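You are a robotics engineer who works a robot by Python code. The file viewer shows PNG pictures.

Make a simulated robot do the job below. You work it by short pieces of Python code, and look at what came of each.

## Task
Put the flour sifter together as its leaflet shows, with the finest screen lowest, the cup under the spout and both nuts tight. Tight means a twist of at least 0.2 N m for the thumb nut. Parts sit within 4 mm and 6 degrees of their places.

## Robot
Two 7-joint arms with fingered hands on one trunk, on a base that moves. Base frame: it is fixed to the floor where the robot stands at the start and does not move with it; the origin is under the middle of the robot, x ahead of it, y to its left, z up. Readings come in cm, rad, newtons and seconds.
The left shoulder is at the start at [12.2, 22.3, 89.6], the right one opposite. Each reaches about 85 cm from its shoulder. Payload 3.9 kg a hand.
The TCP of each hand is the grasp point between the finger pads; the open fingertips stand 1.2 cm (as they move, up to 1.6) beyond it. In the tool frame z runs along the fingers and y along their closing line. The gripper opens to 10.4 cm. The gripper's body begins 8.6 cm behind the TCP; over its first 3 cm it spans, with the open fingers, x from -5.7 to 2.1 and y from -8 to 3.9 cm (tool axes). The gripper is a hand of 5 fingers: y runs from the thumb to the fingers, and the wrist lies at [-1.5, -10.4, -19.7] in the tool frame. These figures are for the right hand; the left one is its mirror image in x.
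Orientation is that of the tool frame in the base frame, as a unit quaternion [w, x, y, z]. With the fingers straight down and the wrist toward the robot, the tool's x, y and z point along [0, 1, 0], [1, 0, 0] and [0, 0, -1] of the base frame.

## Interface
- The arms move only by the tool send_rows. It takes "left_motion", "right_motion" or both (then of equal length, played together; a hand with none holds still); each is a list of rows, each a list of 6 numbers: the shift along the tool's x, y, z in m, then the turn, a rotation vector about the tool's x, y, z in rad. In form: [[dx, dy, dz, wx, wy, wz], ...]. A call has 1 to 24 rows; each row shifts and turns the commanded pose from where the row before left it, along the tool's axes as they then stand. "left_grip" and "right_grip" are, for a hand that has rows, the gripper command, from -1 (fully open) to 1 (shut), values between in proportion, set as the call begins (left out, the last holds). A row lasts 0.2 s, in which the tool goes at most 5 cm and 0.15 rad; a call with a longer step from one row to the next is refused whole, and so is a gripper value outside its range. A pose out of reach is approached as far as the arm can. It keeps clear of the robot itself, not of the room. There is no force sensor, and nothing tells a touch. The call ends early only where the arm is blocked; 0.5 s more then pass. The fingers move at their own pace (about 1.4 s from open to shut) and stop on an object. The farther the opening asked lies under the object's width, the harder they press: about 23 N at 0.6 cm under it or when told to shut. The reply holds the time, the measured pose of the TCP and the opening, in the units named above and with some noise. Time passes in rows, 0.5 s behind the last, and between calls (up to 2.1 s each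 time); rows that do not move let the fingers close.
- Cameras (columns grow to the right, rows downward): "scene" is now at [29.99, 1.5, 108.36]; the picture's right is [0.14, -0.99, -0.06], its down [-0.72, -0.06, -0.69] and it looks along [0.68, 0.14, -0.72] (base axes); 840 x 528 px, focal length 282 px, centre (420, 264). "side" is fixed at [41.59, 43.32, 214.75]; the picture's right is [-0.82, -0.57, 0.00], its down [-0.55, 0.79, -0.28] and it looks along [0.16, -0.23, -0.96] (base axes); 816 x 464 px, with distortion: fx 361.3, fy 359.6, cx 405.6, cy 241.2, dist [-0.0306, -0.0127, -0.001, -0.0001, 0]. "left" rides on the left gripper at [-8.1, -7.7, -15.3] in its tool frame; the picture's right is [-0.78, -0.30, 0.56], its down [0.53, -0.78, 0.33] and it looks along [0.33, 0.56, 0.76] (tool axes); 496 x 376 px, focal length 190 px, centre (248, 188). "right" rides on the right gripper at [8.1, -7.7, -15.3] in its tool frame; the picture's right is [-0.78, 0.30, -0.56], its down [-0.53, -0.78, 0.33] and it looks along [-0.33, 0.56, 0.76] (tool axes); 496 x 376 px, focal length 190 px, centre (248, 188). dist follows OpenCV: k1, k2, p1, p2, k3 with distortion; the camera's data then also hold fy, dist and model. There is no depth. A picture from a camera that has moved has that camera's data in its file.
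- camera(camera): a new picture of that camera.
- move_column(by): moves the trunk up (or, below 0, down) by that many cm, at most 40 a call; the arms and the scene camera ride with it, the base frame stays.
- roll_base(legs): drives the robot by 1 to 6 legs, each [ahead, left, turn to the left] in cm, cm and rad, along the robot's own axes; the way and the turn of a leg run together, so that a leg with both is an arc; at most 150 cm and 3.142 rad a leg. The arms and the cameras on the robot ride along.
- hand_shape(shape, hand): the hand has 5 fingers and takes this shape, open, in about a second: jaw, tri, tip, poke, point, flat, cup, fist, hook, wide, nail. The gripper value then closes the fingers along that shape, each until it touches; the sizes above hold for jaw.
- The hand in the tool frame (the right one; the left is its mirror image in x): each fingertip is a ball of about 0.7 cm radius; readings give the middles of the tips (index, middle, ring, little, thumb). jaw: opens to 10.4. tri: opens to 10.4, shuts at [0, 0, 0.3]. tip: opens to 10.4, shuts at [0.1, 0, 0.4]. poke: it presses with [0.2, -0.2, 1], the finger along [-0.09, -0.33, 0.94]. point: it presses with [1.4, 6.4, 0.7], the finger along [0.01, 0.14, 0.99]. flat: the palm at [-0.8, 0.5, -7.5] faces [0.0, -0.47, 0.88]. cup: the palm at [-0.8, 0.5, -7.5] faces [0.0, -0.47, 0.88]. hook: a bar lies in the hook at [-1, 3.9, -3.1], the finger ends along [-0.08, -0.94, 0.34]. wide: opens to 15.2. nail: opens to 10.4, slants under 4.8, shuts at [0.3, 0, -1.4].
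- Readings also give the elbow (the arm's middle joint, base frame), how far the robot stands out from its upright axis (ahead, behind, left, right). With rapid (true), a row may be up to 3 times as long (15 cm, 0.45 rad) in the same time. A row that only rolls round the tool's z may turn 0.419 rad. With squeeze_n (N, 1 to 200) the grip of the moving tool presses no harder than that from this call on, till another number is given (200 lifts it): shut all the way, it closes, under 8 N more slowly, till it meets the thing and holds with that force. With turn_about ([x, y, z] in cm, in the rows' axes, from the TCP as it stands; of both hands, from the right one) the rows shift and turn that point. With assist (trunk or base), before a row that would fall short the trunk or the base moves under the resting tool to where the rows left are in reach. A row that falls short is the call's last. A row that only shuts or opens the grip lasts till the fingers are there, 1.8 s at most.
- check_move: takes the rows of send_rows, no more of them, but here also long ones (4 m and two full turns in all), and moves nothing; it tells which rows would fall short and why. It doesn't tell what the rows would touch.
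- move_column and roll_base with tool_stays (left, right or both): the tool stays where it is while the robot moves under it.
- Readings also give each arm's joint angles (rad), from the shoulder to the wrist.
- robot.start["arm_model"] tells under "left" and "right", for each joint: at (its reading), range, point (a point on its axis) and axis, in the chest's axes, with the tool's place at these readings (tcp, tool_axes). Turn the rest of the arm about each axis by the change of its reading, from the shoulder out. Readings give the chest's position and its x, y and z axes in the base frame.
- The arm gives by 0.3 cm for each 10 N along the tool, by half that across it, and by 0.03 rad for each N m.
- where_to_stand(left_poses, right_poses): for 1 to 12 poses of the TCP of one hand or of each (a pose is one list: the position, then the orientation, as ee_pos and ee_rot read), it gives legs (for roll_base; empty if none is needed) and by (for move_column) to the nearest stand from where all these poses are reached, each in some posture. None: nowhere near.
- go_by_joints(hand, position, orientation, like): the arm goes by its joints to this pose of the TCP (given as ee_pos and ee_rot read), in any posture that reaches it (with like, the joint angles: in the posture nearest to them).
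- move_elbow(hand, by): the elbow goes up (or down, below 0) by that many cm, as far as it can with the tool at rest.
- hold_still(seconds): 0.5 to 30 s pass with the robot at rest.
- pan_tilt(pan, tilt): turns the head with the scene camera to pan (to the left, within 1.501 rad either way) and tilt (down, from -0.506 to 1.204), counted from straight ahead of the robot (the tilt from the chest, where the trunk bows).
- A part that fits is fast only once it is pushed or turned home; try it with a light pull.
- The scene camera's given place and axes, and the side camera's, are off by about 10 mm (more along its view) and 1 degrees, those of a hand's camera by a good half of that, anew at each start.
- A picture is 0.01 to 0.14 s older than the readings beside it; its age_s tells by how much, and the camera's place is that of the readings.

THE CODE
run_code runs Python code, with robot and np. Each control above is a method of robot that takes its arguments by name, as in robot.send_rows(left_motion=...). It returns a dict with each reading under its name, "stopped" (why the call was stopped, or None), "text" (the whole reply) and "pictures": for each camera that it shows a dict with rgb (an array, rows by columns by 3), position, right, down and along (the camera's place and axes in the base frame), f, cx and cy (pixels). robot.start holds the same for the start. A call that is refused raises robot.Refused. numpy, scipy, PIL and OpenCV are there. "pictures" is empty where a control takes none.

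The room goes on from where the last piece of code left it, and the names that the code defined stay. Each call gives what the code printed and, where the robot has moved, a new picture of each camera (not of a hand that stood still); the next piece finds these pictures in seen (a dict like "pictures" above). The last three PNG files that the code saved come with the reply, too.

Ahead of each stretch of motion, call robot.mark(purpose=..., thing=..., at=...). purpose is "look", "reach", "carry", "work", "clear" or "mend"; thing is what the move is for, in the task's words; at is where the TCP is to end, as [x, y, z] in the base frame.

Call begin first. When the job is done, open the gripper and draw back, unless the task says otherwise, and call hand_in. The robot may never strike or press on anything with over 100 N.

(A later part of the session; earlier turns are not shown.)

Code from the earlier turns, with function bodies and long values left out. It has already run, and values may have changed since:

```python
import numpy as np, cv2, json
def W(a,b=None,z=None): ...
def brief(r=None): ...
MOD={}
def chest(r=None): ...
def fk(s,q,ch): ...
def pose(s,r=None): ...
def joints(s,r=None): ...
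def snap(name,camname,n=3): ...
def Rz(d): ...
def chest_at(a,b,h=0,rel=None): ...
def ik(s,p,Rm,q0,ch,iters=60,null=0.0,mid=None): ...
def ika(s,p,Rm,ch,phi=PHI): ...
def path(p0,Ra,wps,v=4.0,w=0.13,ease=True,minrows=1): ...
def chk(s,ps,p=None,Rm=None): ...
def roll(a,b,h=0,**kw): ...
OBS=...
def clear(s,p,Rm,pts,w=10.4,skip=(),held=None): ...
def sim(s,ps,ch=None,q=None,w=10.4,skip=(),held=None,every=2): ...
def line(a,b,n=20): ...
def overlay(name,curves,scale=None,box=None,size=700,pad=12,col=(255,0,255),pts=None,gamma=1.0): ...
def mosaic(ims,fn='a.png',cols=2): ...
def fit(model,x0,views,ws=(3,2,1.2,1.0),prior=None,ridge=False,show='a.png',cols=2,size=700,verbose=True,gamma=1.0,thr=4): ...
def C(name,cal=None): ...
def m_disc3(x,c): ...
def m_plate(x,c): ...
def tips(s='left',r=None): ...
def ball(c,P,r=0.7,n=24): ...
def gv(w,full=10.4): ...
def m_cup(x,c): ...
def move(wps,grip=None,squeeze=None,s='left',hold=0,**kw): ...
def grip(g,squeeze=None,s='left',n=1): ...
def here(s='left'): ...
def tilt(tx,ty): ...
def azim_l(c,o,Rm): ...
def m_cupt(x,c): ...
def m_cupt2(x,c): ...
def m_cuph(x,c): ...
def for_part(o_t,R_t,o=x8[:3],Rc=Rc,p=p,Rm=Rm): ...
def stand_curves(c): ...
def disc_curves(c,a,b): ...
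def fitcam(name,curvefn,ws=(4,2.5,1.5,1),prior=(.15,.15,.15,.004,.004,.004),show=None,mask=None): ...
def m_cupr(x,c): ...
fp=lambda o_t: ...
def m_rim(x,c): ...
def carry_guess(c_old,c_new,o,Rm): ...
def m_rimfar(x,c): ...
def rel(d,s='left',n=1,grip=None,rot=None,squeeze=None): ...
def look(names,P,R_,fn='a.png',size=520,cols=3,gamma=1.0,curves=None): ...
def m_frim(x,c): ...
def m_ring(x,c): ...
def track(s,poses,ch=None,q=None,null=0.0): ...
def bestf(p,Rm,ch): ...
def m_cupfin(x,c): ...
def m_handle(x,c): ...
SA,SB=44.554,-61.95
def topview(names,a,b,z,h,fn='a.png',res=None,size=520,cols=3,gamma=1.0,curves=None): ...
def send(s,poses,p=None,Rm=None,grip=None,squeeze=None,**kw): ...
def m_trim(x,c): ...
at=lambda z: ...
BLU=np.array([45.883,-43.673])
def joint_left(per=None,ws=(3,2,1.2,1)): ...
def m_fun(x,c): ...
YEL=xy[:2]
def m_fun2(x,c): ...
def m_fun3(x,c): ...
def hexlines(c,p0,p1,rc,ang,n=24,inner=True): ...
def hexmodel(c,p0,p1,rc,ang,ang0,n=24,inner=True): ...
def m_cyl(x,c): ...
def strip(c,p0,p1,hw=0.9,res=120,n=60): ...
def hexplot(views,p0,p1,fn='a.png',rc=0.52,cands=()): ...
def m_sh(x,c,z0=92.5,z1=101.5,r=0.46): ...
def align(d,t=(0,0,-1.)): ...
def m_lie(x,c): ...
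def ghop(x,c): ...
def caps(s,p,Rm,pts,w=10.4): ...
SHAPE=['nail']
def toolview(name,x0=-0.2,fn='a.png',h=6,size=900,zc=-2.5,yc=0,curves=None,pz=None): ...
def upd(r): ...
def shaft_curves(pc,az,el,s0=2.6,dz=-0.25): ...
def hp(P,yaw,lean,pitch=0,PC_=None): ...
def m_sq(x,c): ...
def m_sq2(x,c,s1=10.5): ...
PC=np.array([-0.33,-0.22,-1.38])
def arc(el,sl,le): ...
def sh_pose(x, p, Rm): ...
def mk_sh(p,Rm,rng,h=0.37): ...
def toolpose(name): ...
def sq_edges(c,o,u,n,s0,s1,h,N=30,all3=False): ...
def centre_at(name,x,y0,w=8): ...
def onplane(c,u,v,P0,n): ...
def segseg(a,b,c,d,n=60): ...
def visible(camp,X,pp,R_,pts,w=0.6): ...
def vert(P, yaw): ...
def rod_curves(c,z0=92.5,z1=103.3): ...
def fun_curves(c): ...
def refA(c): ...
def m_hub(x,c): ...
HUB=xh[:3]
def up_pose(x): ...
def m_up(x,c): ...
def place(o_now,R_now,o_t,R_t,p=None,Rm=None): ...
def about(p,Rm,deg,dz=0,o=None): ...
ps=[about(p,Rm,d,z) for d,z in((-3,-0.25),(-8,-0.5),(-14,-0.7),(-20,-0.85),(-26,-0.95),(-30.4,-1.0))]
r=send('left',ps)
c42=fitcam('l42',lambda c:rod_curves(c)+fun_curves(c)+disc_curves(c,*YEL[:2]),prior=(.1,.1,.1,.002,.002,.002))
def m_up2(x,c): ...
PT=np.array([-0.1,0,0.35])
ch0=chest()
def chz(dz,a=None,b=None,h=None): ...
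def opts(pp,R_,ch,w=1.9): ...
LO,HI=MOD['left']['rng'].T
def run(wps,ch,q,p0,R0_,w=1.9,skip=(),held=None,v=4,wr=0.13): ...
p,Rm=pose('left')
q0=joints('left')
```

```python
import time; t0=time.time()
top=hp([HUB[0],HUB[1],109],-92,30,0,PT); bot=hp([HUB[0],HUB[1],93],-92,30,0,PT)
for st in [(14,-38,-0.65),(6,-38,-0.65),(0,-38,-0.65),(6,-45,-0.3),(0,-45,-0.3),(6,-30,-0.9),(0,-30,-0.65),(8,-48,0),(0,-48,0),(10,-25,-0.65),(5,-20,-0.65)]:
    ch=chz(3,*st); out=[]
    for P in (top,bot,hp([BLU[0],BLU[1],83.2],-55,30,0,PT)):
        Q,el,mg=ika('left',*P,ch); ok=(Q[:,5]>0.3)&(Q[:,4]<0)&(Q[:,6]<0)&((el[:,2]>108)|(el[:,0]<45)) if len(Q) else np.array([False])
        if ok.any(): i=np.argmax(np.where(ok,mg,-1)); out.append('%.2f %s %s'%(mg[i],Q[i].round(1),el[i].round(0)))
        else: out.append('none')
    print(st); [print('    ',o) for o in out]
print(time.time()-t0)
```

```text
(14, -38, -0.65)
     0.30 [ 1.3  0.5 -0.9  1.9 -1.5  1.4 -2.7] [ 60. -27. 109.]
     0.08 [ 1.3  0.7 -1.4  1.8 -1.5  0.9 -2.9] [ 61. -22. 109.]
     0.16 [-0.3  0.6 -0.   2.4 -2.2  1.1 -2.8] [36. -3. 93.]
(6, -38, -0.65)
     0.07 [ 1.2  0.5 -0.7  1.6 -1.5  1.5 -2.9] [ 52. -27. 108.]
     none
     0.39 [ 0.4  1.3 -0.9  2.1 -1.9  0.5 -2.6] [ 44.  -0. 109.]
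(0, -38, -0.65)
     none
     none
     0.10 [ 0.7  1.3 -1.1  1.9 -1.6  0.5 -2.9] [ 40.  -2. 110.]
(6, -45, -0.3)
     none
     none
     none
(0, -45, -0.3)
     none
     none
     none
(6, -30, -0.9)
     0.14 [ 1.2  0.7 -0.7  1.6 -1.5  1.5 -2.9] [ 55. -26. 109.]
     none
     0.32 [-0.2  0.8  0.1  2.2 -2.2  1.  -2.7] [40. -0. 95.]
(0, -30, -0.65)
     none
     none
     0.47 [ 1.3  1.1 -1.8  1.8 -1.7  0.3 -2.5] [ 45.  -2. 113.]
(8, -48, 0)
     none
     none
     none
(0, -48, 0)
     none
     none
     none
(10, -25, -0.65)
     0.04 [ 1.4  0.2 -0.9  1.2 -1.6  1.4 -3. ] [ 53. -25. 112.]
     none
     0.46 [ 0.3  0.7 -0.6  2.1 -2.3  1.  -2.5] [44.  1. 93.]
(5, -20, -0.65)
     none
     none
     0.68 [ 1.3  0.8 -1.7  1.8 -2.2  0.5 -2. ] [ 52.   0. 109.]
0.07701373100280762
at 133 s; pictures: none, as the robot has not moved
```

```python
def famsol(pp,R_,ch,w=1.9,skip=(),minel=104,q6=0.45,held=None,cmin=1.0):
    Q,el,mg=ika('left',pp,R_,ch)
    if not len(Q): return None
    ok=np.where((Q[:,5]>q6)&(Q[:,4]<0.3)&(Q[:,6]<1.5)&(el[:,2]>minel)&(Q[:,2]<0))[0]
    for i in ok[np.argsort(-mg[ok])][:12]:
        pts=fk('left',Q[i],ch)[2]; cl=clear('left',pp,R_,pts,w,skip,held)[0]
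        if cl[0]>cmin: return round(float(mg[i]),2),Q[i].round(2),el[i].round(0),'%.1f %s-%s'%cl
    return None
for st in [(14,-38,-0.3),(14,-38,0),(10,-32,-0.65),(8,-28,-0.65),(5,-24,-0.65),(4,-34,-0.65),(8,-34,-0.4)]:
    print(st)
    for yaw in (-60,-50,-40,-25,-10):
        s=famsol(*hp([BLU[0],BLU[1],83.2],yaw,30,0,PT),chz(0,*st))
        if s: print('   ',yaw,*s)
print('place')
for st in [(14,-38,-0.65),(17,-38,-0.65),(17,-42,-0.65),(17,-40,-0.9),(14,-42,-0.9)]:
    for yaw in (-92,-86):
        print(st,yaw,[famsol(*hp([HUB[0],HUB[1],z],yaw,29,0,PT),chz(0,*st),minel=113,cmin=0.3,q6=0.3) for z in (109,93)])
```

```text
(14, -38, -0.3)
    -50 0.28 [ 1.48  0.91 -2.    2.23 -2.44  0.46 -1.79] [ 50.  -0. 111.] 1.2 fore-grodL
    -40 0.2 [ 1.06  0.96 -1.57  2.31 -2.55  0.73 -1.76] [ 47.   2. 104.] 2.3 palmL-ghopper
(14, -38, 0)
    -50 0.5 [ 1.22  0.61 -1.63  2.01 -1.97  0.65 -2.42] [ 42.   1. 104.] 1.4 palmL-ghopper
    -40 0.41 [ 1.28  0.62 -1.74  2.1  -2.31  0.64 -1.94] [ 43.   1. 106.] 2.3 palmL-ghopper
    -25 0.18 [ 1.24  0.61 -1.76  2.21 -2.68  0.85 -1.46] [ 42.   1. 105.] 3.6 palmL-gbase
(10, -32, -0.65)
    -50 0.08 [ 1.63  1.12 -2.2   2.28 -2.78  0.47 -1.34] [ 55.  -3. 114.] 1.2 fore-grodL
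    -40 0.16 [ 0.83  1.17 -1.34  2.35 -2.71  0.79 -1.55] [ 52.   1. 105.] 1.1 fore-grodL
(8, -28, -0.65)
    -50 0.23 [ 1.58  1.01 -2.09  2.16 -2.64  0.47 -1.42] [ 54.  -2. 113.] 1.1 fore-grodL
    -40 0.19 [ 1.11  1.06 -1.57  2.23 -2.67  0.76 -1.47] [ 52.   0. 107.] 1.0 fore-grodL
(5, -24, -0.65)
    -40 0.34 [ 1.05  0.94 -1.42  2.07 -2.52  0.78 -1.64] [ 50.   1. 104.] 1.5 fore-grodL
    -25 0.08 [ 1.13  0.89 -1.56  2.15 -2.78  1.01 -1.19] [ 50.  -0. 105.] 3.3 fore-grodL
    -10 0.04 [ 1.81  0.55 -2.38  2.19 -2.82  1.13 -0.29] [ 53. -13. 119.] 3.2 palmL-gbase
(4, -34, -0.65)
    -50 0.39 [ 0.54  1.2  -0.88  2.13 -2.06  0.65 -2.35] [ 43.   1. 104.] 1.4 palmL-ghopper
    -40 0.3 [ 0.65  1.24 -1.05  2.21 -2.41  0.65 -1.88] [ 44.   1. 106.] 2.3 palmL-ghopper
    -25 0.1 [ 0.61  1.2  -1.07  2.32 -2.76  0.88 -1.42] [ 44.   1. 104.] 3.6 palmL-gbase
(8, -34, -0.4)
    -50 0.44 [ 1.05  0.94 -1.42  2.07 -2.11  0.65 -2.25] [ 45.   2. 104.] 1.2 fore-grodL
    -40 0.36 [ 1.14  0.95 -1.56  2.15 -2.44  0.68 -1.79] [ 46.   2. 106.] 2.3 palmL-ghopper
    -25 0.11 [ 1.09  0.91 -1.57  2.25 -2.76  0.92 -1.36] [ 46.   1. 104.] 3.6 palmL-gbase
place
(14, -38, -0.65) -92 [(0.29, array([ 1.54,  0.63, -1.12,  1.84, -1.29,  1.21, -2.71]), array([ 62., -25., 114.]), '4.6 thumb-rodL'), (0.06, array([ 1.6 ,  0.69, -1.72,  1.88, -1.25,  0.69, -2.94]), array([ 62., -23., 114.]), '1.0 cam-rodL')]
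(14, -38, -0.65) -86 [(0.43, array([ 1.54,  0.65, -1.12,  1.9 , -1.37,  1.19, -2.57]), array([ 62., -24., 114.]), '4.6 thumb-rodL'), (0.28, array([ 1.61,  0.72, -1.73,  1.94, -1.41,  0.65, -2.72]), array([ 62., -22., 115.]), '0.9 cam-rodL')]
(17, -38, -0.65) -92 [(0.4, array([ 1.53,  0.6 , -1.11,  1.91, -1.34,  1.2 , -2.6 ]), array([ 65., -26., 114.]), '4.6 thumb-rodL'), (0.22, array([ 1.58,  0.67, -1.7 ,  1.95, -1.39,  0.68, -2.78]), array([ 65., -23., 114.]), '1.0 cam-rodL')]
(17, -38, -0.65) -86 [(0.54, array([ 1.53,  0.62, -1.1 ,  1.97, -1.43,  1.19, -2.46]), array([ 65., -25., 114.]), '4.6 thumb-rodL'), (0.45, array([ 1.59,  0.7 , -1.71,  2.02, -1.56,  0.65, -2.55]), array([ 65., -23., 114.]), '0.9 cam-rodL')]
(17, -42, -0.65) -92 [(0.4, array([ 1.54,  0.72, -1.1 ,  2.03, -1.29,  1.18, -2.6 ]), array([ 65., -26., 114.]), '4.6 thumb-rodL'), (0.21, array([ 1.62,  0.79, -1.75,  2.07, -1.38,  0.65, -2.79]), array([ 65., -23., 115.]), '1.0 cam-rodL')]
(17, -42, -0.65) -86 [(0.42, array([ 1.53,  0.74, -1.09,  2.09, -1.37,  1.17, -2.46]), array([ 65., -25., 114.]), '4.6 thumb-rodL'), (0.38, array([ 1.62,  0.82, -1.76,  2.13, -1.56,  0.62, -2.56]), array([ 65., -23., 115.]), '0.9 cam-rodL')]
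(17, -40, -0.9) -92 [(0.34, array([ 1.55,  1.01, -1.1 ,  2.18, -1.3 ,  1.13, -2.48]), array([ 69., -27., 115.]), '4.6 thumb-rodL'), (0.29, array([ 1.62,  1.07, -1.77,  2.22, -1.56,  0.62, -2.59]), array([ 68., -25., 115.]), '1.0 cam-rodL')]
(17, -40, -0.9) -86 [(0.28, array([ 1.55,  1.03, -1.08,  2.23, -1.39,  1.13, -2.33]), array([ 69., -26., 115.]), '4.6 thumb-rodL'), (0.23, array([ 1.62,  1.09, -1.77,  2.28, -1.75,  0.62, -2.35]), array([ 68., -24., 115.]), '0.9 cam-rodL')]
(14, -42, -0.9) -92 [(0.36, array([ 1.43,  1.08, -0.96,  2.15, -1.25,  1.21, -2.59]), array([ 65., -26., 113.]), '4.6 thumb-rodL'), (0.22, array([ 1.52,  1.18, -1.65,  2.2 , -1.43,  0.69, -2.79]), array([ 65., -23., 114.]), '1.0 cam-rodL')]
(14, -42, -0.9) -86 [(0.3, array([ 1.41,  1.1 , -0.93,  2.21, -1.33,  1.19, -2.45]), array([ 65., -25., 113.]), '4.6 thumb-rodL'), (0.26, array([ 1.51,  1.21, -1.65,  2.26, -1.59,  0.66, -2.57]), array([ 65., -22., 114.]), '0.9 cam-rodL')]
at 133 s; pictures: none, as the robot has not moved
```

```python
SHAPE[0]='nail'
OBS['shaft']=(line(HUB,HUB+[0,0,15.1],30),0.5)
p,Rm=pose('left'); tp=tips(); pc=(tp[0]+tp[4])/2; print(pc)
wps=[hp(pc+[-2.2,0,1.2],-90,-56,-4,PC),hp([41.3,-61.5,109],-87,-45,0,PC),hp([43,-60.5,113],-80,-22,0,PC)]
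ps=path(p,Rm,wps,v=2.5,w=0.11); sim('left',ps,w=3.5,every=1); print(chk('left',ps))
robot.mark(purpose='clear',thing='shaft',at=W(*ps[-1][0]).tolist())
r=grip(gv(3.2)); snap('l43','left')
mosaic([overlay(n,[np.array([HUB,HUB])],box=(190,140,400,300),size=750) for n in ('l42','l43')],'a.png')
```

```text
[ 44.523 -61.858 103.853]
0 [ 45. -62. 104.] [ 2.15  0.07 -1.93  2.34 -2.35  1.65 -2.06]  el [ 53. -40. 131.] 0.7 thumb-shaft
1 [ 44. -62. 104.] [ 2.17  0.04 -1.85  2.28 -2.18  1.66 -2.14]  el [ 52. -40. 132.] 1.2 thumb-shaft
2 [ 43. -62. 106.] [ 2.18  0.09 -1.77  2.27 -2.11  1.64 -2.14]  el [ 52. -39. 132.] 1.8 thumb-shaft
3 [ 43. -62. 108.] [ 2.2   0.14 -1.69  2.26 -2.03  1.62 -2.14]  el [ 53. -37. 133.] 2.4 index-shaft
4 [ 43. -61. 109.] [ 2.19  0.2  -1.63  2.24 -1.97  1.59 -2.15]  el [ 54. -36. 133.] 3.1 index-shaft
5 [ 43. -61. 110.] [ 2.18  0.26 -1.58  2.22 -1.9   1.56 -2.16]  el [ 55. -34. 132.] 3.7 index-shaft
6 [ 43. -61. 111.] [ 2.17  0.32 -1.54  2.19 -1.83  1.53 -2.18]  el [ 56. -32. 132.] 4.3 index-shaft
7 [ 43. -61. 112.] [ 2.15  0.38 -1.5   2.17 -1.78  1.5  -2.19]  el [ 57. -31. 131.] 4.7 index-shaft
8 [ 44. -61. 112.] [ 2.14  0.4  -1.49  2.16 -1.76  1.49 -2.2 ]  el [ 58. -30. 131.] 4.8 index-shaft
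every row is in reach
width 3.26 [[-0.22, 2.41, -1.42], [0.96, -0.38, -4.75], [2.55, -0.48, -5.65], [3.69, -0.62, -6.37], [-0.21, -2.41, -1.5]]
at 135 s; pictures: scene, left, side, a.png
```

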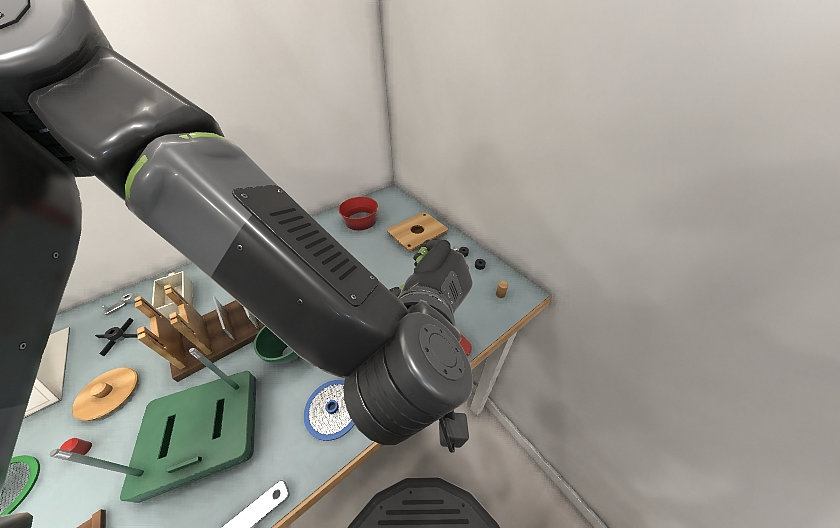

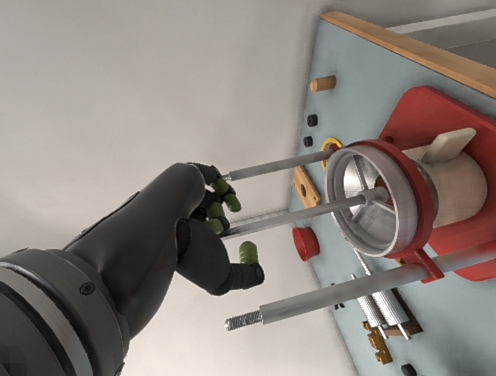

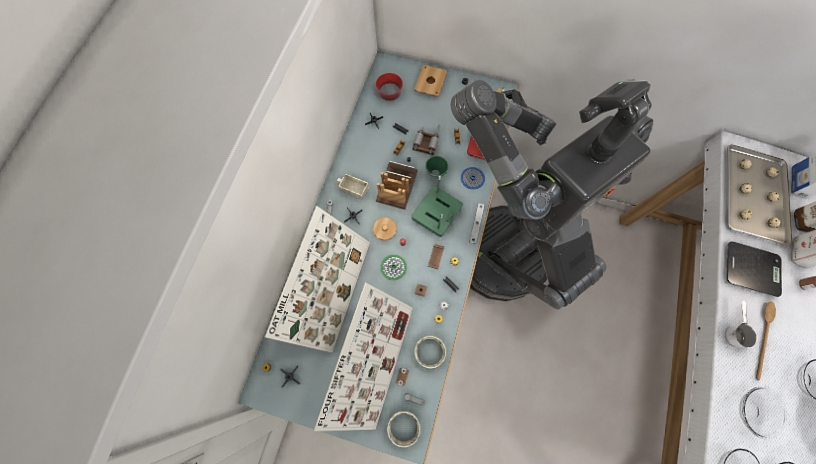

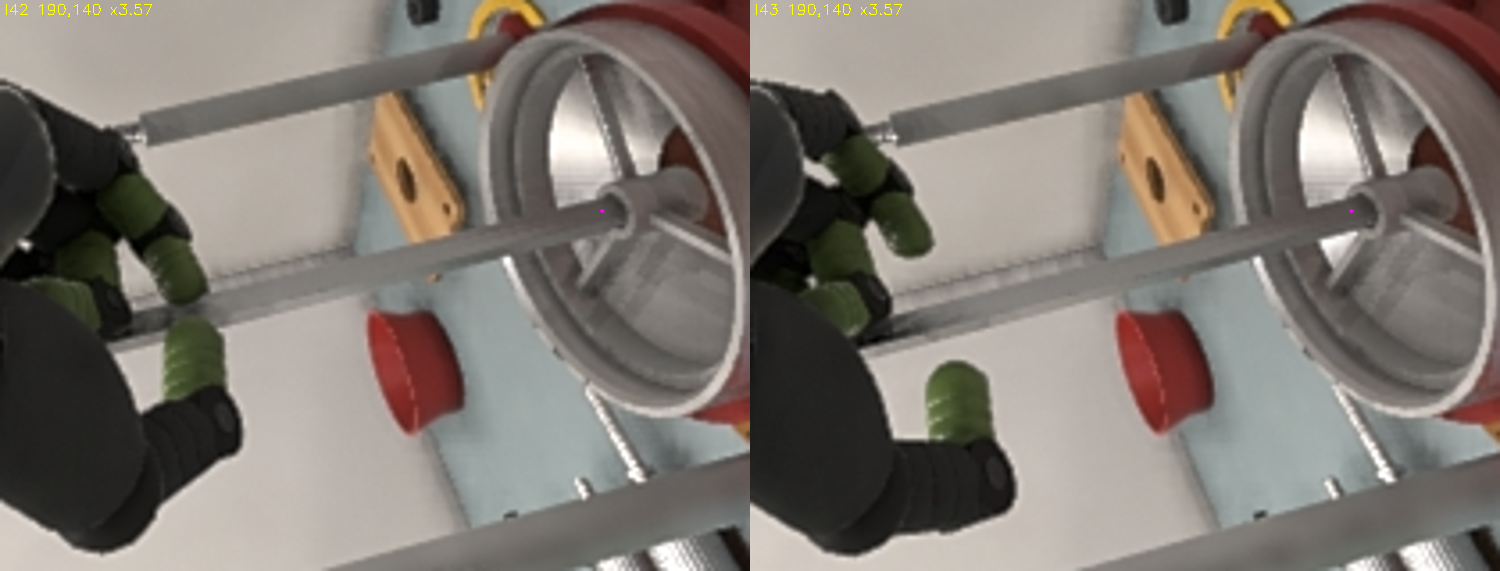

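```python
p,Rm=pose('left')
wps=[hp(pc+[-2.2,0,1.2],-90,-56,-4,PC),hp([40.8,-61.5,109],-87,-45,0,PC),hp([38.5,-60,112],-82,-15,0,PC),hp([37,-58.5,111],-78,15,0,PC)]
ps=path(p,Rm,wps,v=3,w=0.135); q=sim('left',ps,w=3.5,every=2); print(chk('left',ps))
ch=chest_at(17,-39,0); t_,R_,pts,_=fk('left',q,ch); print(t_,R_)
ps2=path(t_,R_,[hp([BLU[0],BLU[1],92],-38,29,0,PT),hp([BLU[0],BLU[1],83.2],-38,29,0,PT)]); SHAPE[0]='tip'; sim('left',ps2,ch,q,w=3.5)
```

```text
0 [ 45. -62. 104.] [ 2.15  0.07 -1.91  2.33 -2.32  1.65 -2.08]  el [ 53. -40. 131.] 0.7 thumb-shaft
2 [ 42. -62. 108.] [ 2.2   0.13 -1.7   2.26 -2.04  1.63 -2.13]  el [ 53. -38. 133.] 2.5 index-shaft
4 [ 41. -61. 110.] [ 2.17  0.24 -1.55  2.23 -1.87  1.56 -2.12]  el [ 55. -35. 132.] 4.5 index-shaft
6 [ 39. -60. 111.] [ 2.11  0.35 -1.44  2.21 -1.74  1.48 -2.1 ]  el [ 57. -32. 130.] 5.8 index-shaft
8 [ 38. -60. 111.] [ 2.02  0.46 -1.37  2.23 -1.66  1.38 -2.05]  el [ 60. -29. 127.] 6.3 index-shaft
10 [ 37. -59. 110.] [ 1.9   0.58 -1.32  2.26 -1.61  1.24 -1.99]  el [ 61. -26. 123.] 5.7 little-shaft
11 [ 37. -59. 110.] [ 1.86  0.61 -1.31  2.27 -1.61  1.21 -1.98]  el [ 62. -25. 122.] 5.2 little-shaft
every row is in reach
[ 47.264 -41.335 109.582] [[ 0.627  0.761 -0.168]
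 [ 0.735 -0.649 -0.197]
 [-0.259  0.    -0.966]]
0 [ 47. -42. 108.] [ 1.82  0.61 -1.34  2.31 -1.68  1.17 -1.94]  el [ 47.   0. 121.] 11.0 index-rodL
2 [ 46. -43. 100.] [ 1.62  0.63 -1.47  2.37 -1.95  1.04 -1.84]  el [ 47.   1. 115.] 9.3 little-grodR
4 [ 46. -43.  93.] [ 1.39  0.67 -1.58  2.34 -2.21  0.89 -1.82]  el [ 46.   2. 109.] 6.6 palmL-grodR
6 [ 46. -43.  85.] [ 1.22  0.67 -1.67  2.25 -2.43  0.79 -1.84]  el [ 44.   2. 104.] 3.0 palmL-ghopper
7 [ 46. -43.  83.] [ 1.18  0.67 -1.68  2.22 -2.47  0.76 -1.85]  el [ 44.   2. 103.] 2.6 palmL-ghopper
at 135 s; pictures: scene, side
```

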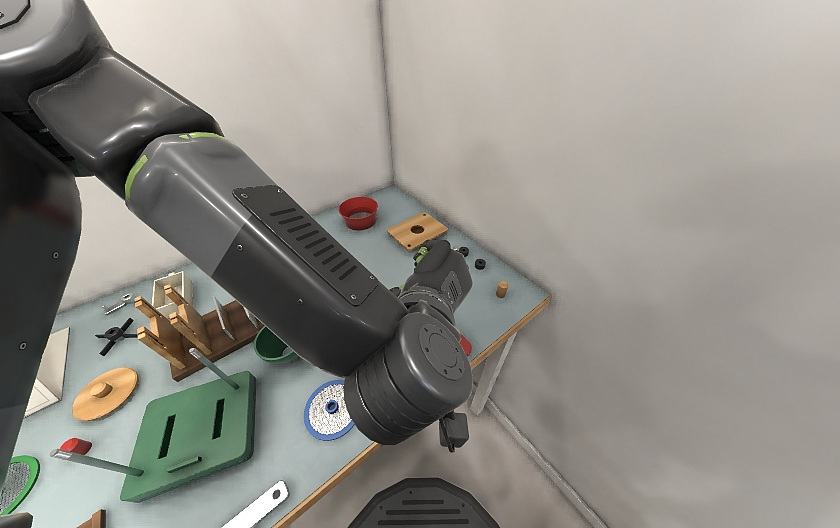

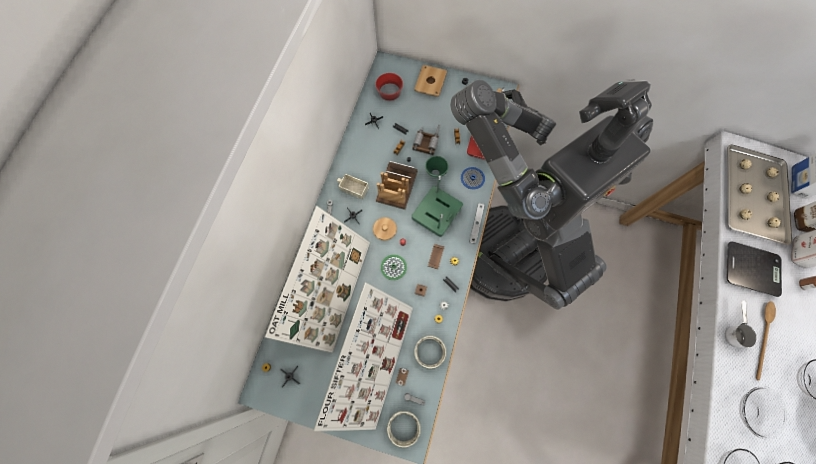

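```python
SHAPE[0]='nail'
wps=[hp(pc+[-2.2,0,1.2],-90,-56,-4,PC),hp([40.8,-61.5,109],-87,-45,0,PC),hp([38.5,-60,112.5],-82,-15,0,PC),hp([36.5,-59.5,112.5],-78,15,0,PC)]
ps=path(p,Rm,wps,v=3,w=0.135)
robot.mark(purpose='clear',thing='shaft',at=W(*ps[-1][0]).tolist())
r=send('left',ps); brief()
snap('l44','left',4); snap('s44','scene',4)
look(['l44','s44'],[44.5,-62,99],11,'a.png',size=750)
```

```text
t 137.9 robot a,b [ 14.43  -38.436] h -0.334 trunk [-27.0, 12.2] out [37.3, 38.5, 44.9, 40.6] head [-0.002, 0.749]
  left T [ 36.553 -59.566 110.95 ] w 3.29 nail q [1.881, 0.557, -1.278, 2.241, -1.593, 1.243, -1.965] elbowT [ 61.818 -27.099 122.99 ]
  right T [ -6.533 -59.551  34.55 ] w 10.37 jaw q [-0.234, 0.375, -0.637, 0.752, 0.435, -0.48, 0.571] elbowT [ -9.681 -62.013  85.12 ]
at 138 s; pictures: scene, left, side, a.png
```

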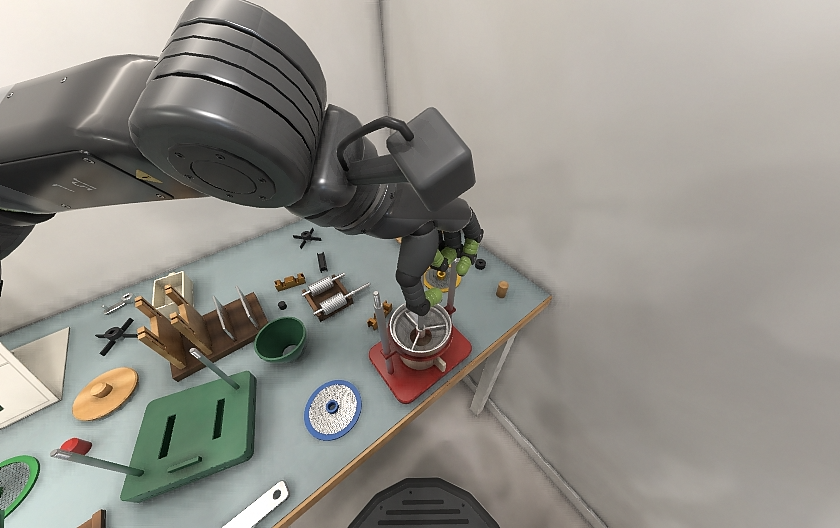

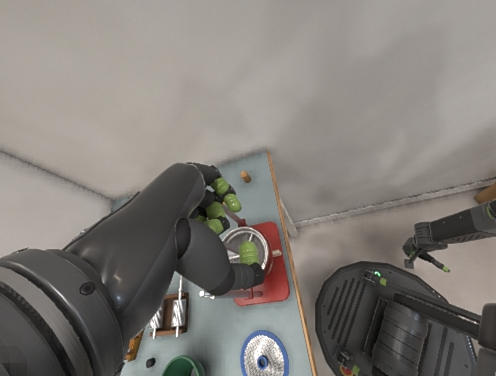

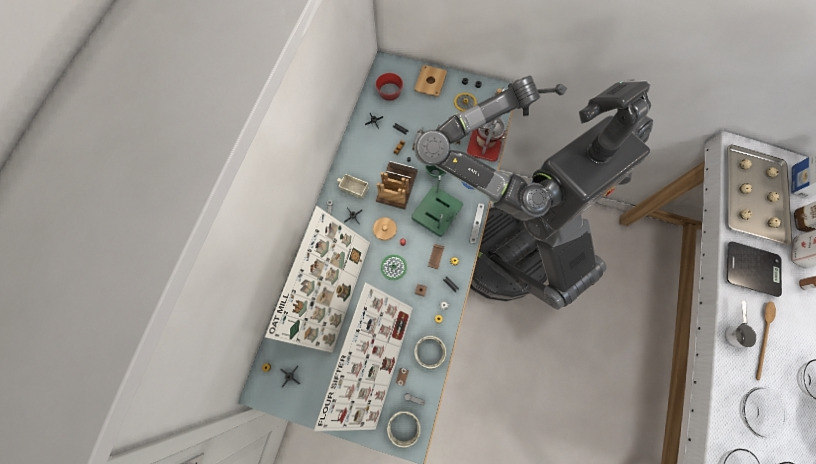

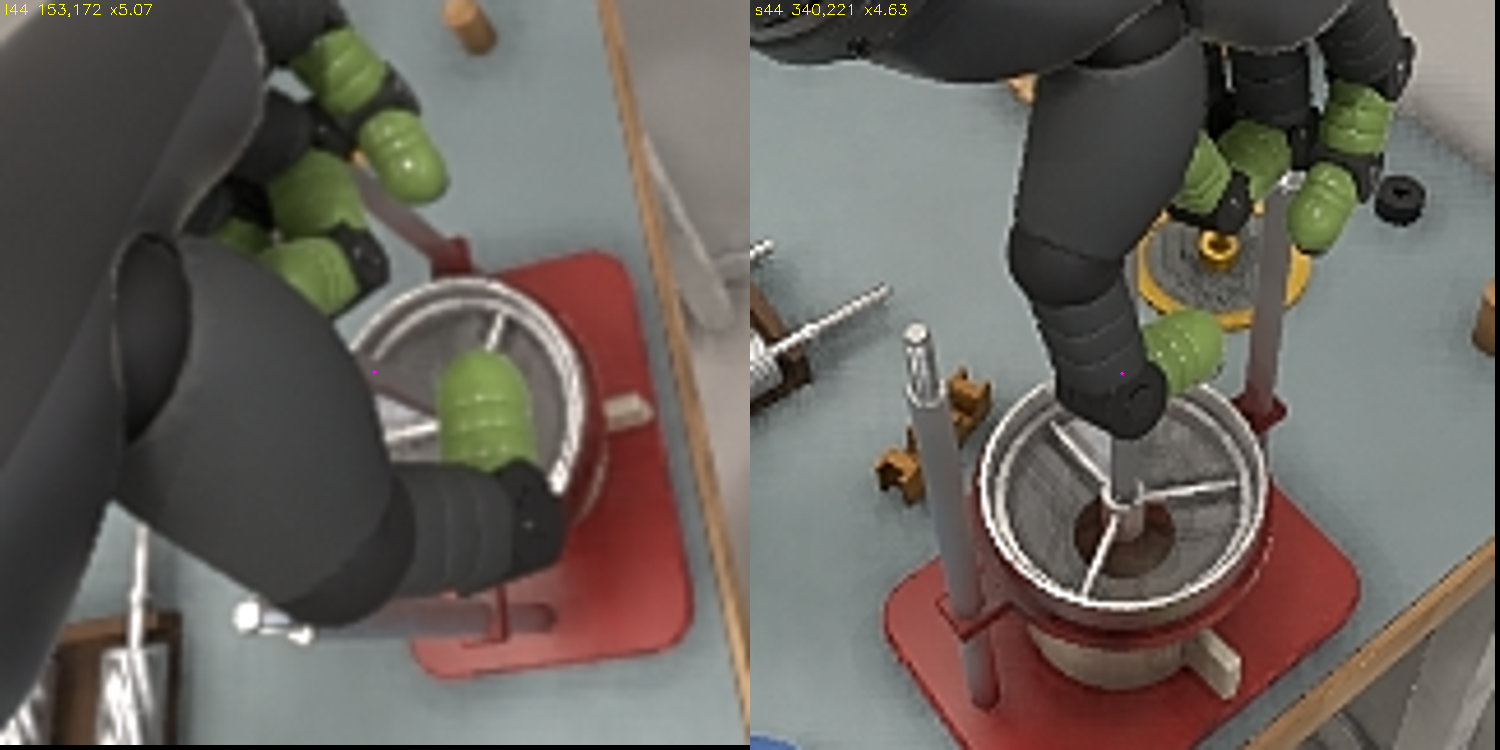

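```python
robot.mark(purpose='reach',thing='blue screen',at=W(BLU[0],BLU[1],83.2).tolist())
r=roll(17,-39,0); r=upd(robot.hand_shape(shape='tip',hand='left')); SHAPE[0]='tip'; brief(); print(r['left_fingertips'])
snap('l45','left',4); snap('s45','scene',4)
look(['l45','s45'],[44.5,-62,99],11,'a.png',size=750)
```

```text
t 141.2 robot a,b [ 16.872 -39.269] h 0.327 trunk [-27.0, 12.2] out [37.3, 38.5, 44.9, 40.6] head [-0.002, 0.749]
  left T [ 47.393 -42.304 110.91 ] w 9.29 tip q [1.883, 0.557, -1.278, 2.241, -1.592, 1.244, -1.967] elbowT [ 46.701  -0.774 123.17 ]
  right T [ 13.327 -68.757  34.52 ] w 10.37 jaw q [-0.234, 0.375, -0.637, 0.752, 0.435, -0.48, 0.571] elbowT [ 12.59 -72.59  85.08]
[[0.03, 5.62, 0.32], [0.96, -0.38, -4.75], [2.53, -0.78, -5.59], [3.54, -0.76, -6.18], [-0.1, -5.77, 0.25]]
at 143 s; pictures: scene, right, left, side, a.png
```

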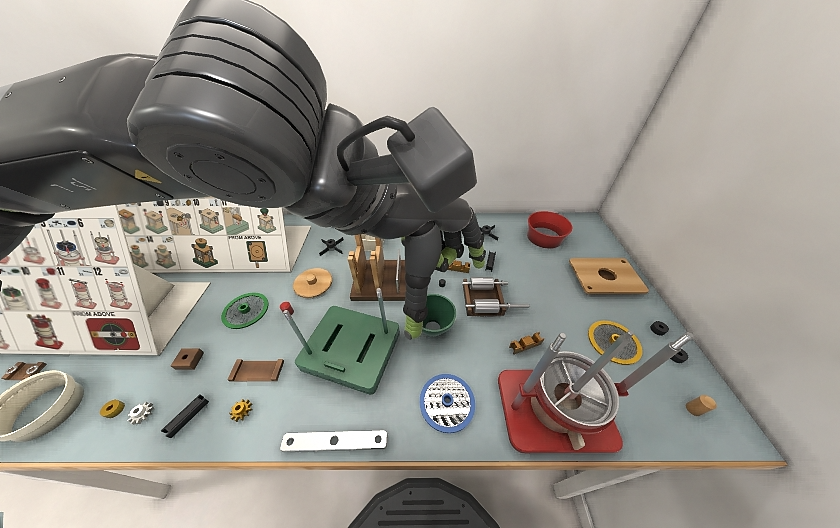

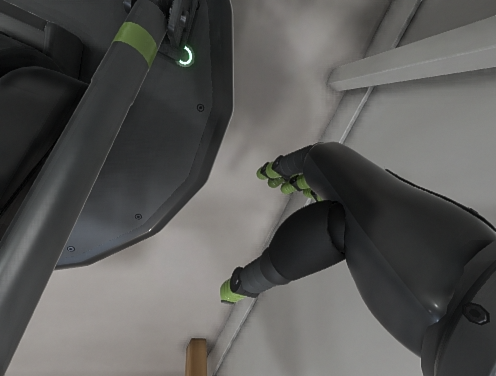

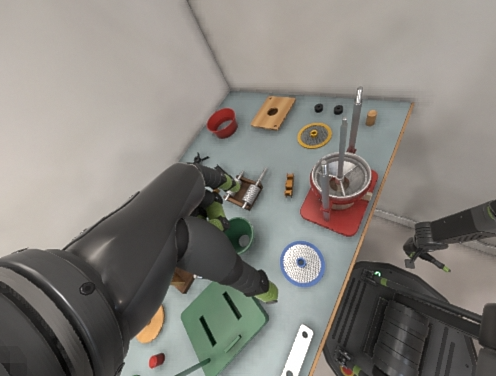

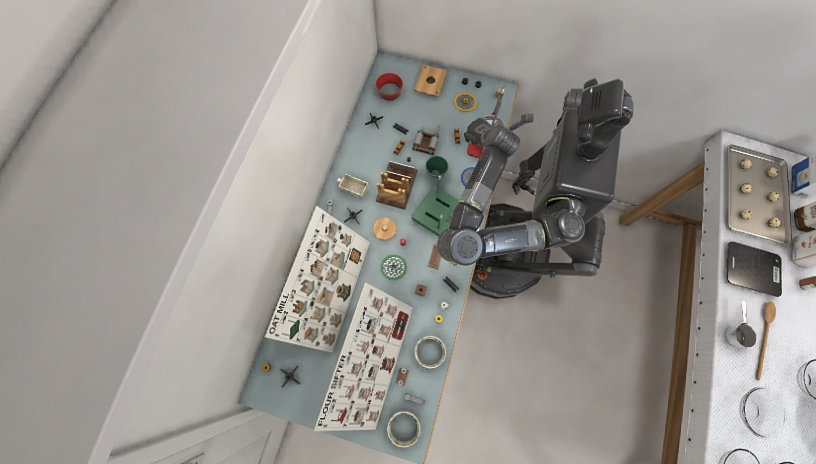

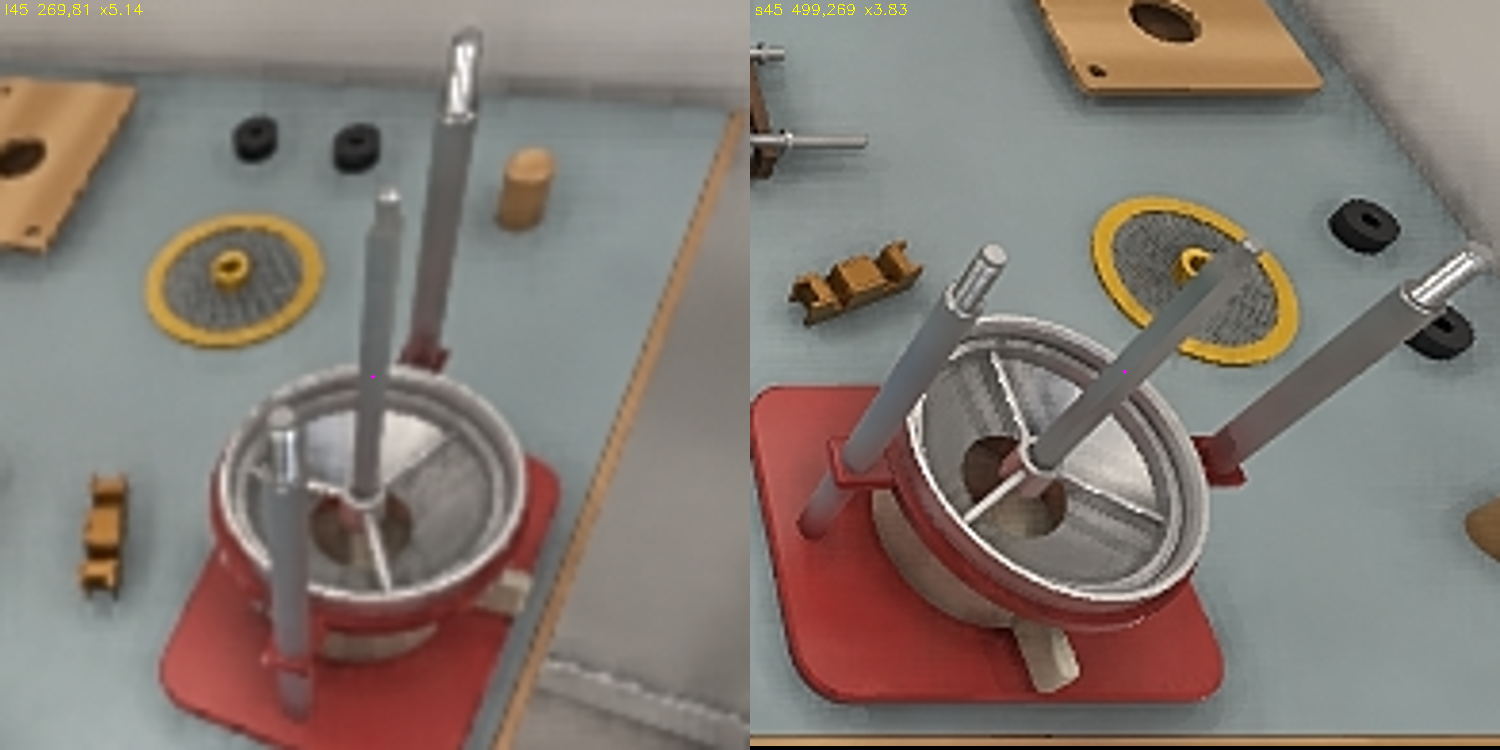

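```python
c45=fitcam('l45',refA,prior=(.1,.1,.1,.002,.002,.002)); cs45=fitcam('s45',refA,prior=(.05,.05,.05,.001,.001,.001))
def m_st(x,c):
    R_=tilt(x[2],x[3])@Rz(x[4]); o=np.r_[x[:2],91.67]; u=R_[:,2]; n=R_[:,0]
    return sq_edges(c,o,u,n,0.8,11.5,0.362,40)
xS=fit(m_st,[HUB[0],HUB[1],0,0,-92],[c45,cs45],ws=(3,2,1.2,1),prior=[.05,.05,2,2,4],thr=2.5,size=750)
look([c45,cs45],[44.5,-62,105.5],2,'b.png',size=600,curves=lambda c:[np.array([np.r_[xS[:2],91.67]+tilt(xS[2],xS[3])[:,2]*h for h in (13,14,15)])])
look([c45,cs45],[SA,SB+7,105.5],2,'c.png',size=600,curves=lambda c:[np.array([[SA,SB+7,h] for h in (103,104,105,106,107)])])
```

```text
l45 dcam [-0.089 -0.255 -0.469] [ 0.074 -0.035 -0.113] res 0.30 323
s45 dcam [ 0.086  0.003 -0.072] [ 0.042 -0.125 -0.057] res 0.13 325
fit [ 44.416 -61.951   0.147   0.029 -90.473] +- [0.019 0.031 0.264 0.158 1.261] res ['0.12/77', '0.07/80']
at 143 s; pictures: a.png, b.png, c.png
```

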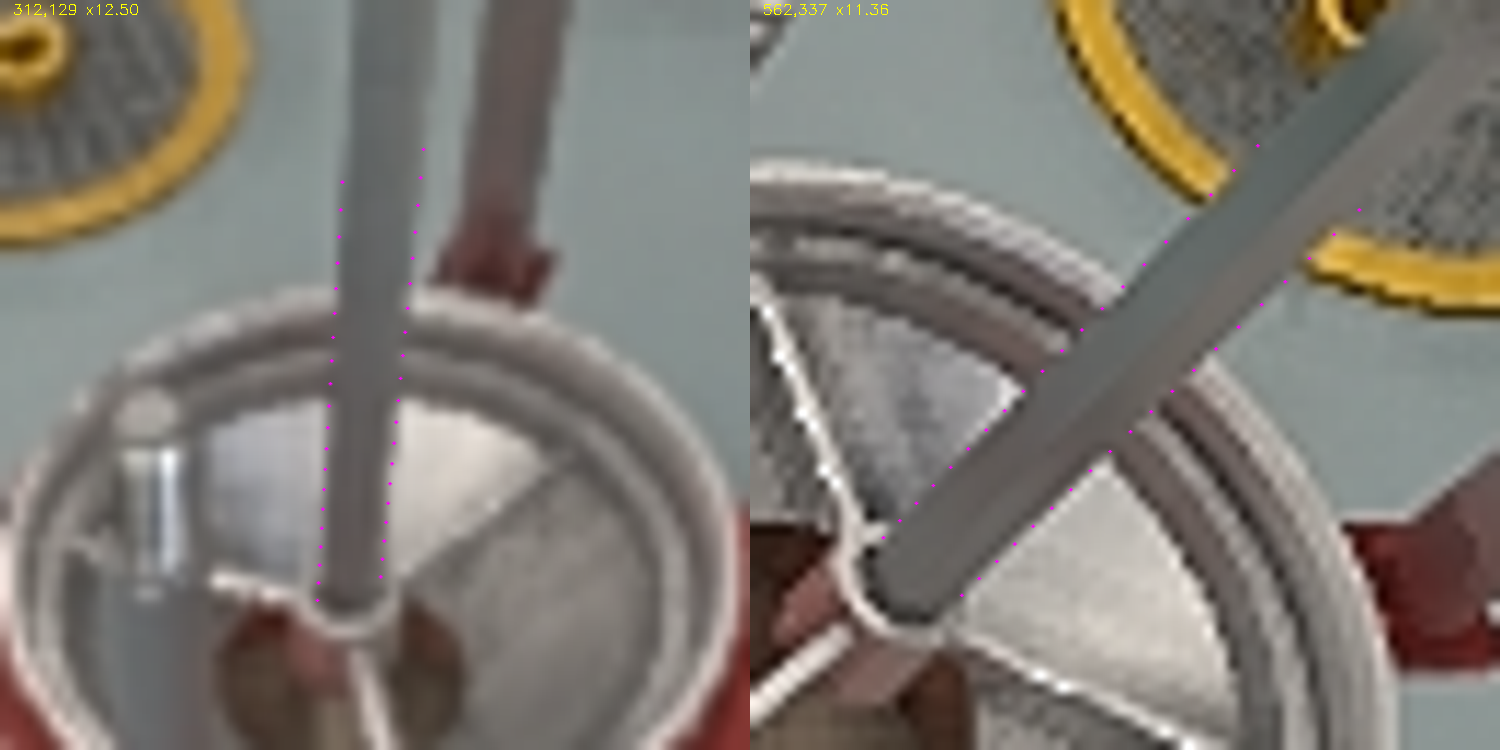

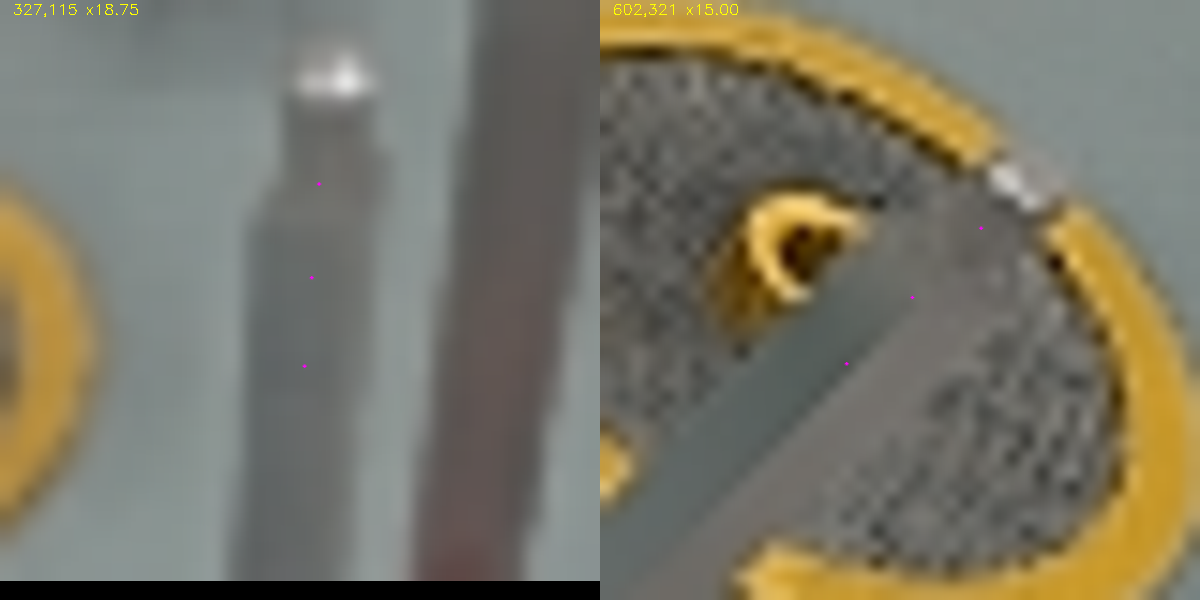

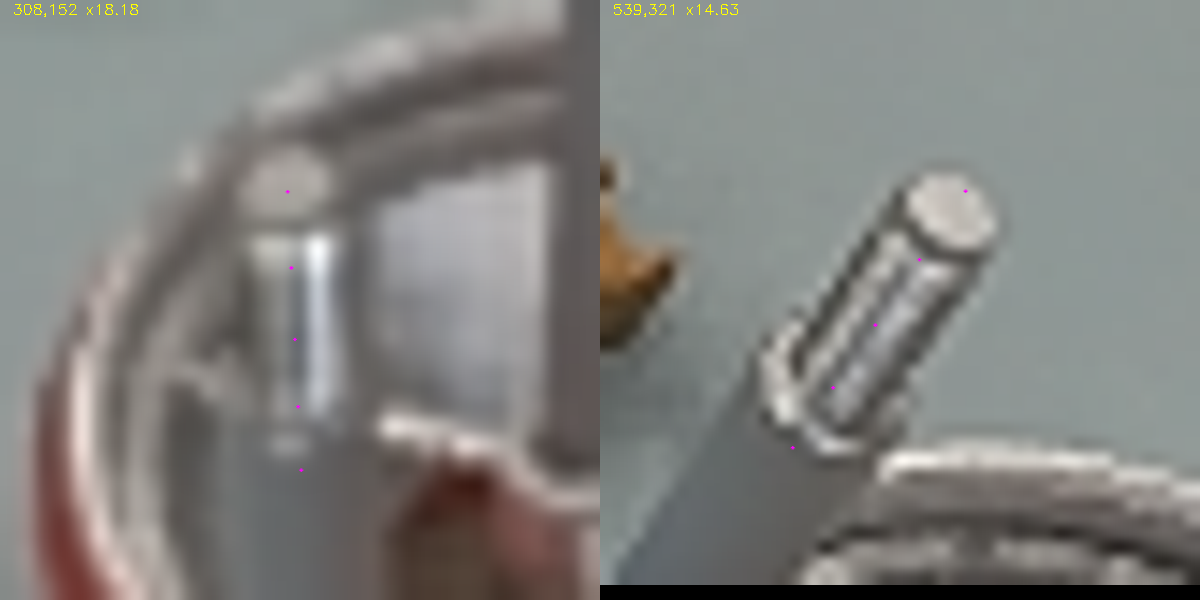

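```python
SHT=np.array([44.45,-61.97,107.4]); OBS['shaft']=(line(HUB,SHT,30),0.5)
x=fit(lambda x,c:disc_curves(c,x[0],x[1]),BLU[:2],['s45'],ws=(2,1.2,1),show=None)
p,Rm=pose('left')
wps=[hp([BLU[0],BLU[1],93],-38,29,0,PT),hp([BLU[0],BLU[1],85.4],-38,29,0,PT)]
ps=path(p,Rm,wps); sim('left',ps,w=3.5); print(chk('left',ps))
r=send('left',ps,grip=gv(3.2),squeeze=10); brief(); print(r['left_fingertips']); print(tips()[[0,4]])
snap('l46','left',3); snap('s46','scene',3)
look(['l46','s46'],[BLU[0],BLU[1],86],8,'a.png',size=750)
```

```text
fit [ 45.855 -43.676] +- [0.009 0.01 ] res ['0.09/80']
0 [ 47. -43. 109.] [ 1.83  0.56 -1.31  2.27 -1.65  1.2  -1.94]  el [ 47.  -1. 122.] 10.5 index-rodL
2 [ 46. -43. 102.] [ 1.65  0.6  -1.42  2.35 -1.9   1.07 -1.84]  el [ 47.   0. 116.] 9.5 index-rodL
4 [ 46. -43.  95.] [ 1.43  0.65 -1.53  2.35 -2.15  0.93 -1.83]  el [ 46.   2. 110.] 6.8 palmL-grodR
6 [ 46. -43.  87.] [ 1.25  0.66 -1.63  2.28 -2.36  0.83 -1.85]  el [ 44.   2. 105.] 4.1 little-ghopper
7 [ 46. -43.  86.] [ 1.22  0.66 -1.65  2.26 -2.4   0.8  -1.86]  el [ 44.   2. 104.] 3.2 palmL-ghopper
every row is in reach
t 147.6 robot a,b [ 16.875 -39.26 ] h 0.327 trunk [-27.0, 12.2] out [36.6, 38.6, 47.2, 40.7] head [-0.002, 0.749]
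  left T [ 45.968 -43.453  85.75 ] w 3.24 tip q [1.201, 0.663, -1.625, 2.269, -2.403, 0.824, -1.866] elbowT [ 44.081   2.183 103.8  ]
  right T [ 13.339 -68.751  34.52 ] w 10.37 jaw q [-0.239, 0.379, -0.635, 0.766, 0.428, -0.485, 0.578] elbowT [ 12.274 -72.685  85.33 ]
[[0.04, 2.32, 0.4], [0.96, -0.38, -4.75], [2.58, -0.69, -5.49], [3.73, -0.72, -6.19], [0.05, -2.42, 0.31]]
[[ 47.706 -44.998  85.381]
 [ 43.989 -42.056  85.454]]
at 148 s; pictures: scene, left, side, a.png
```

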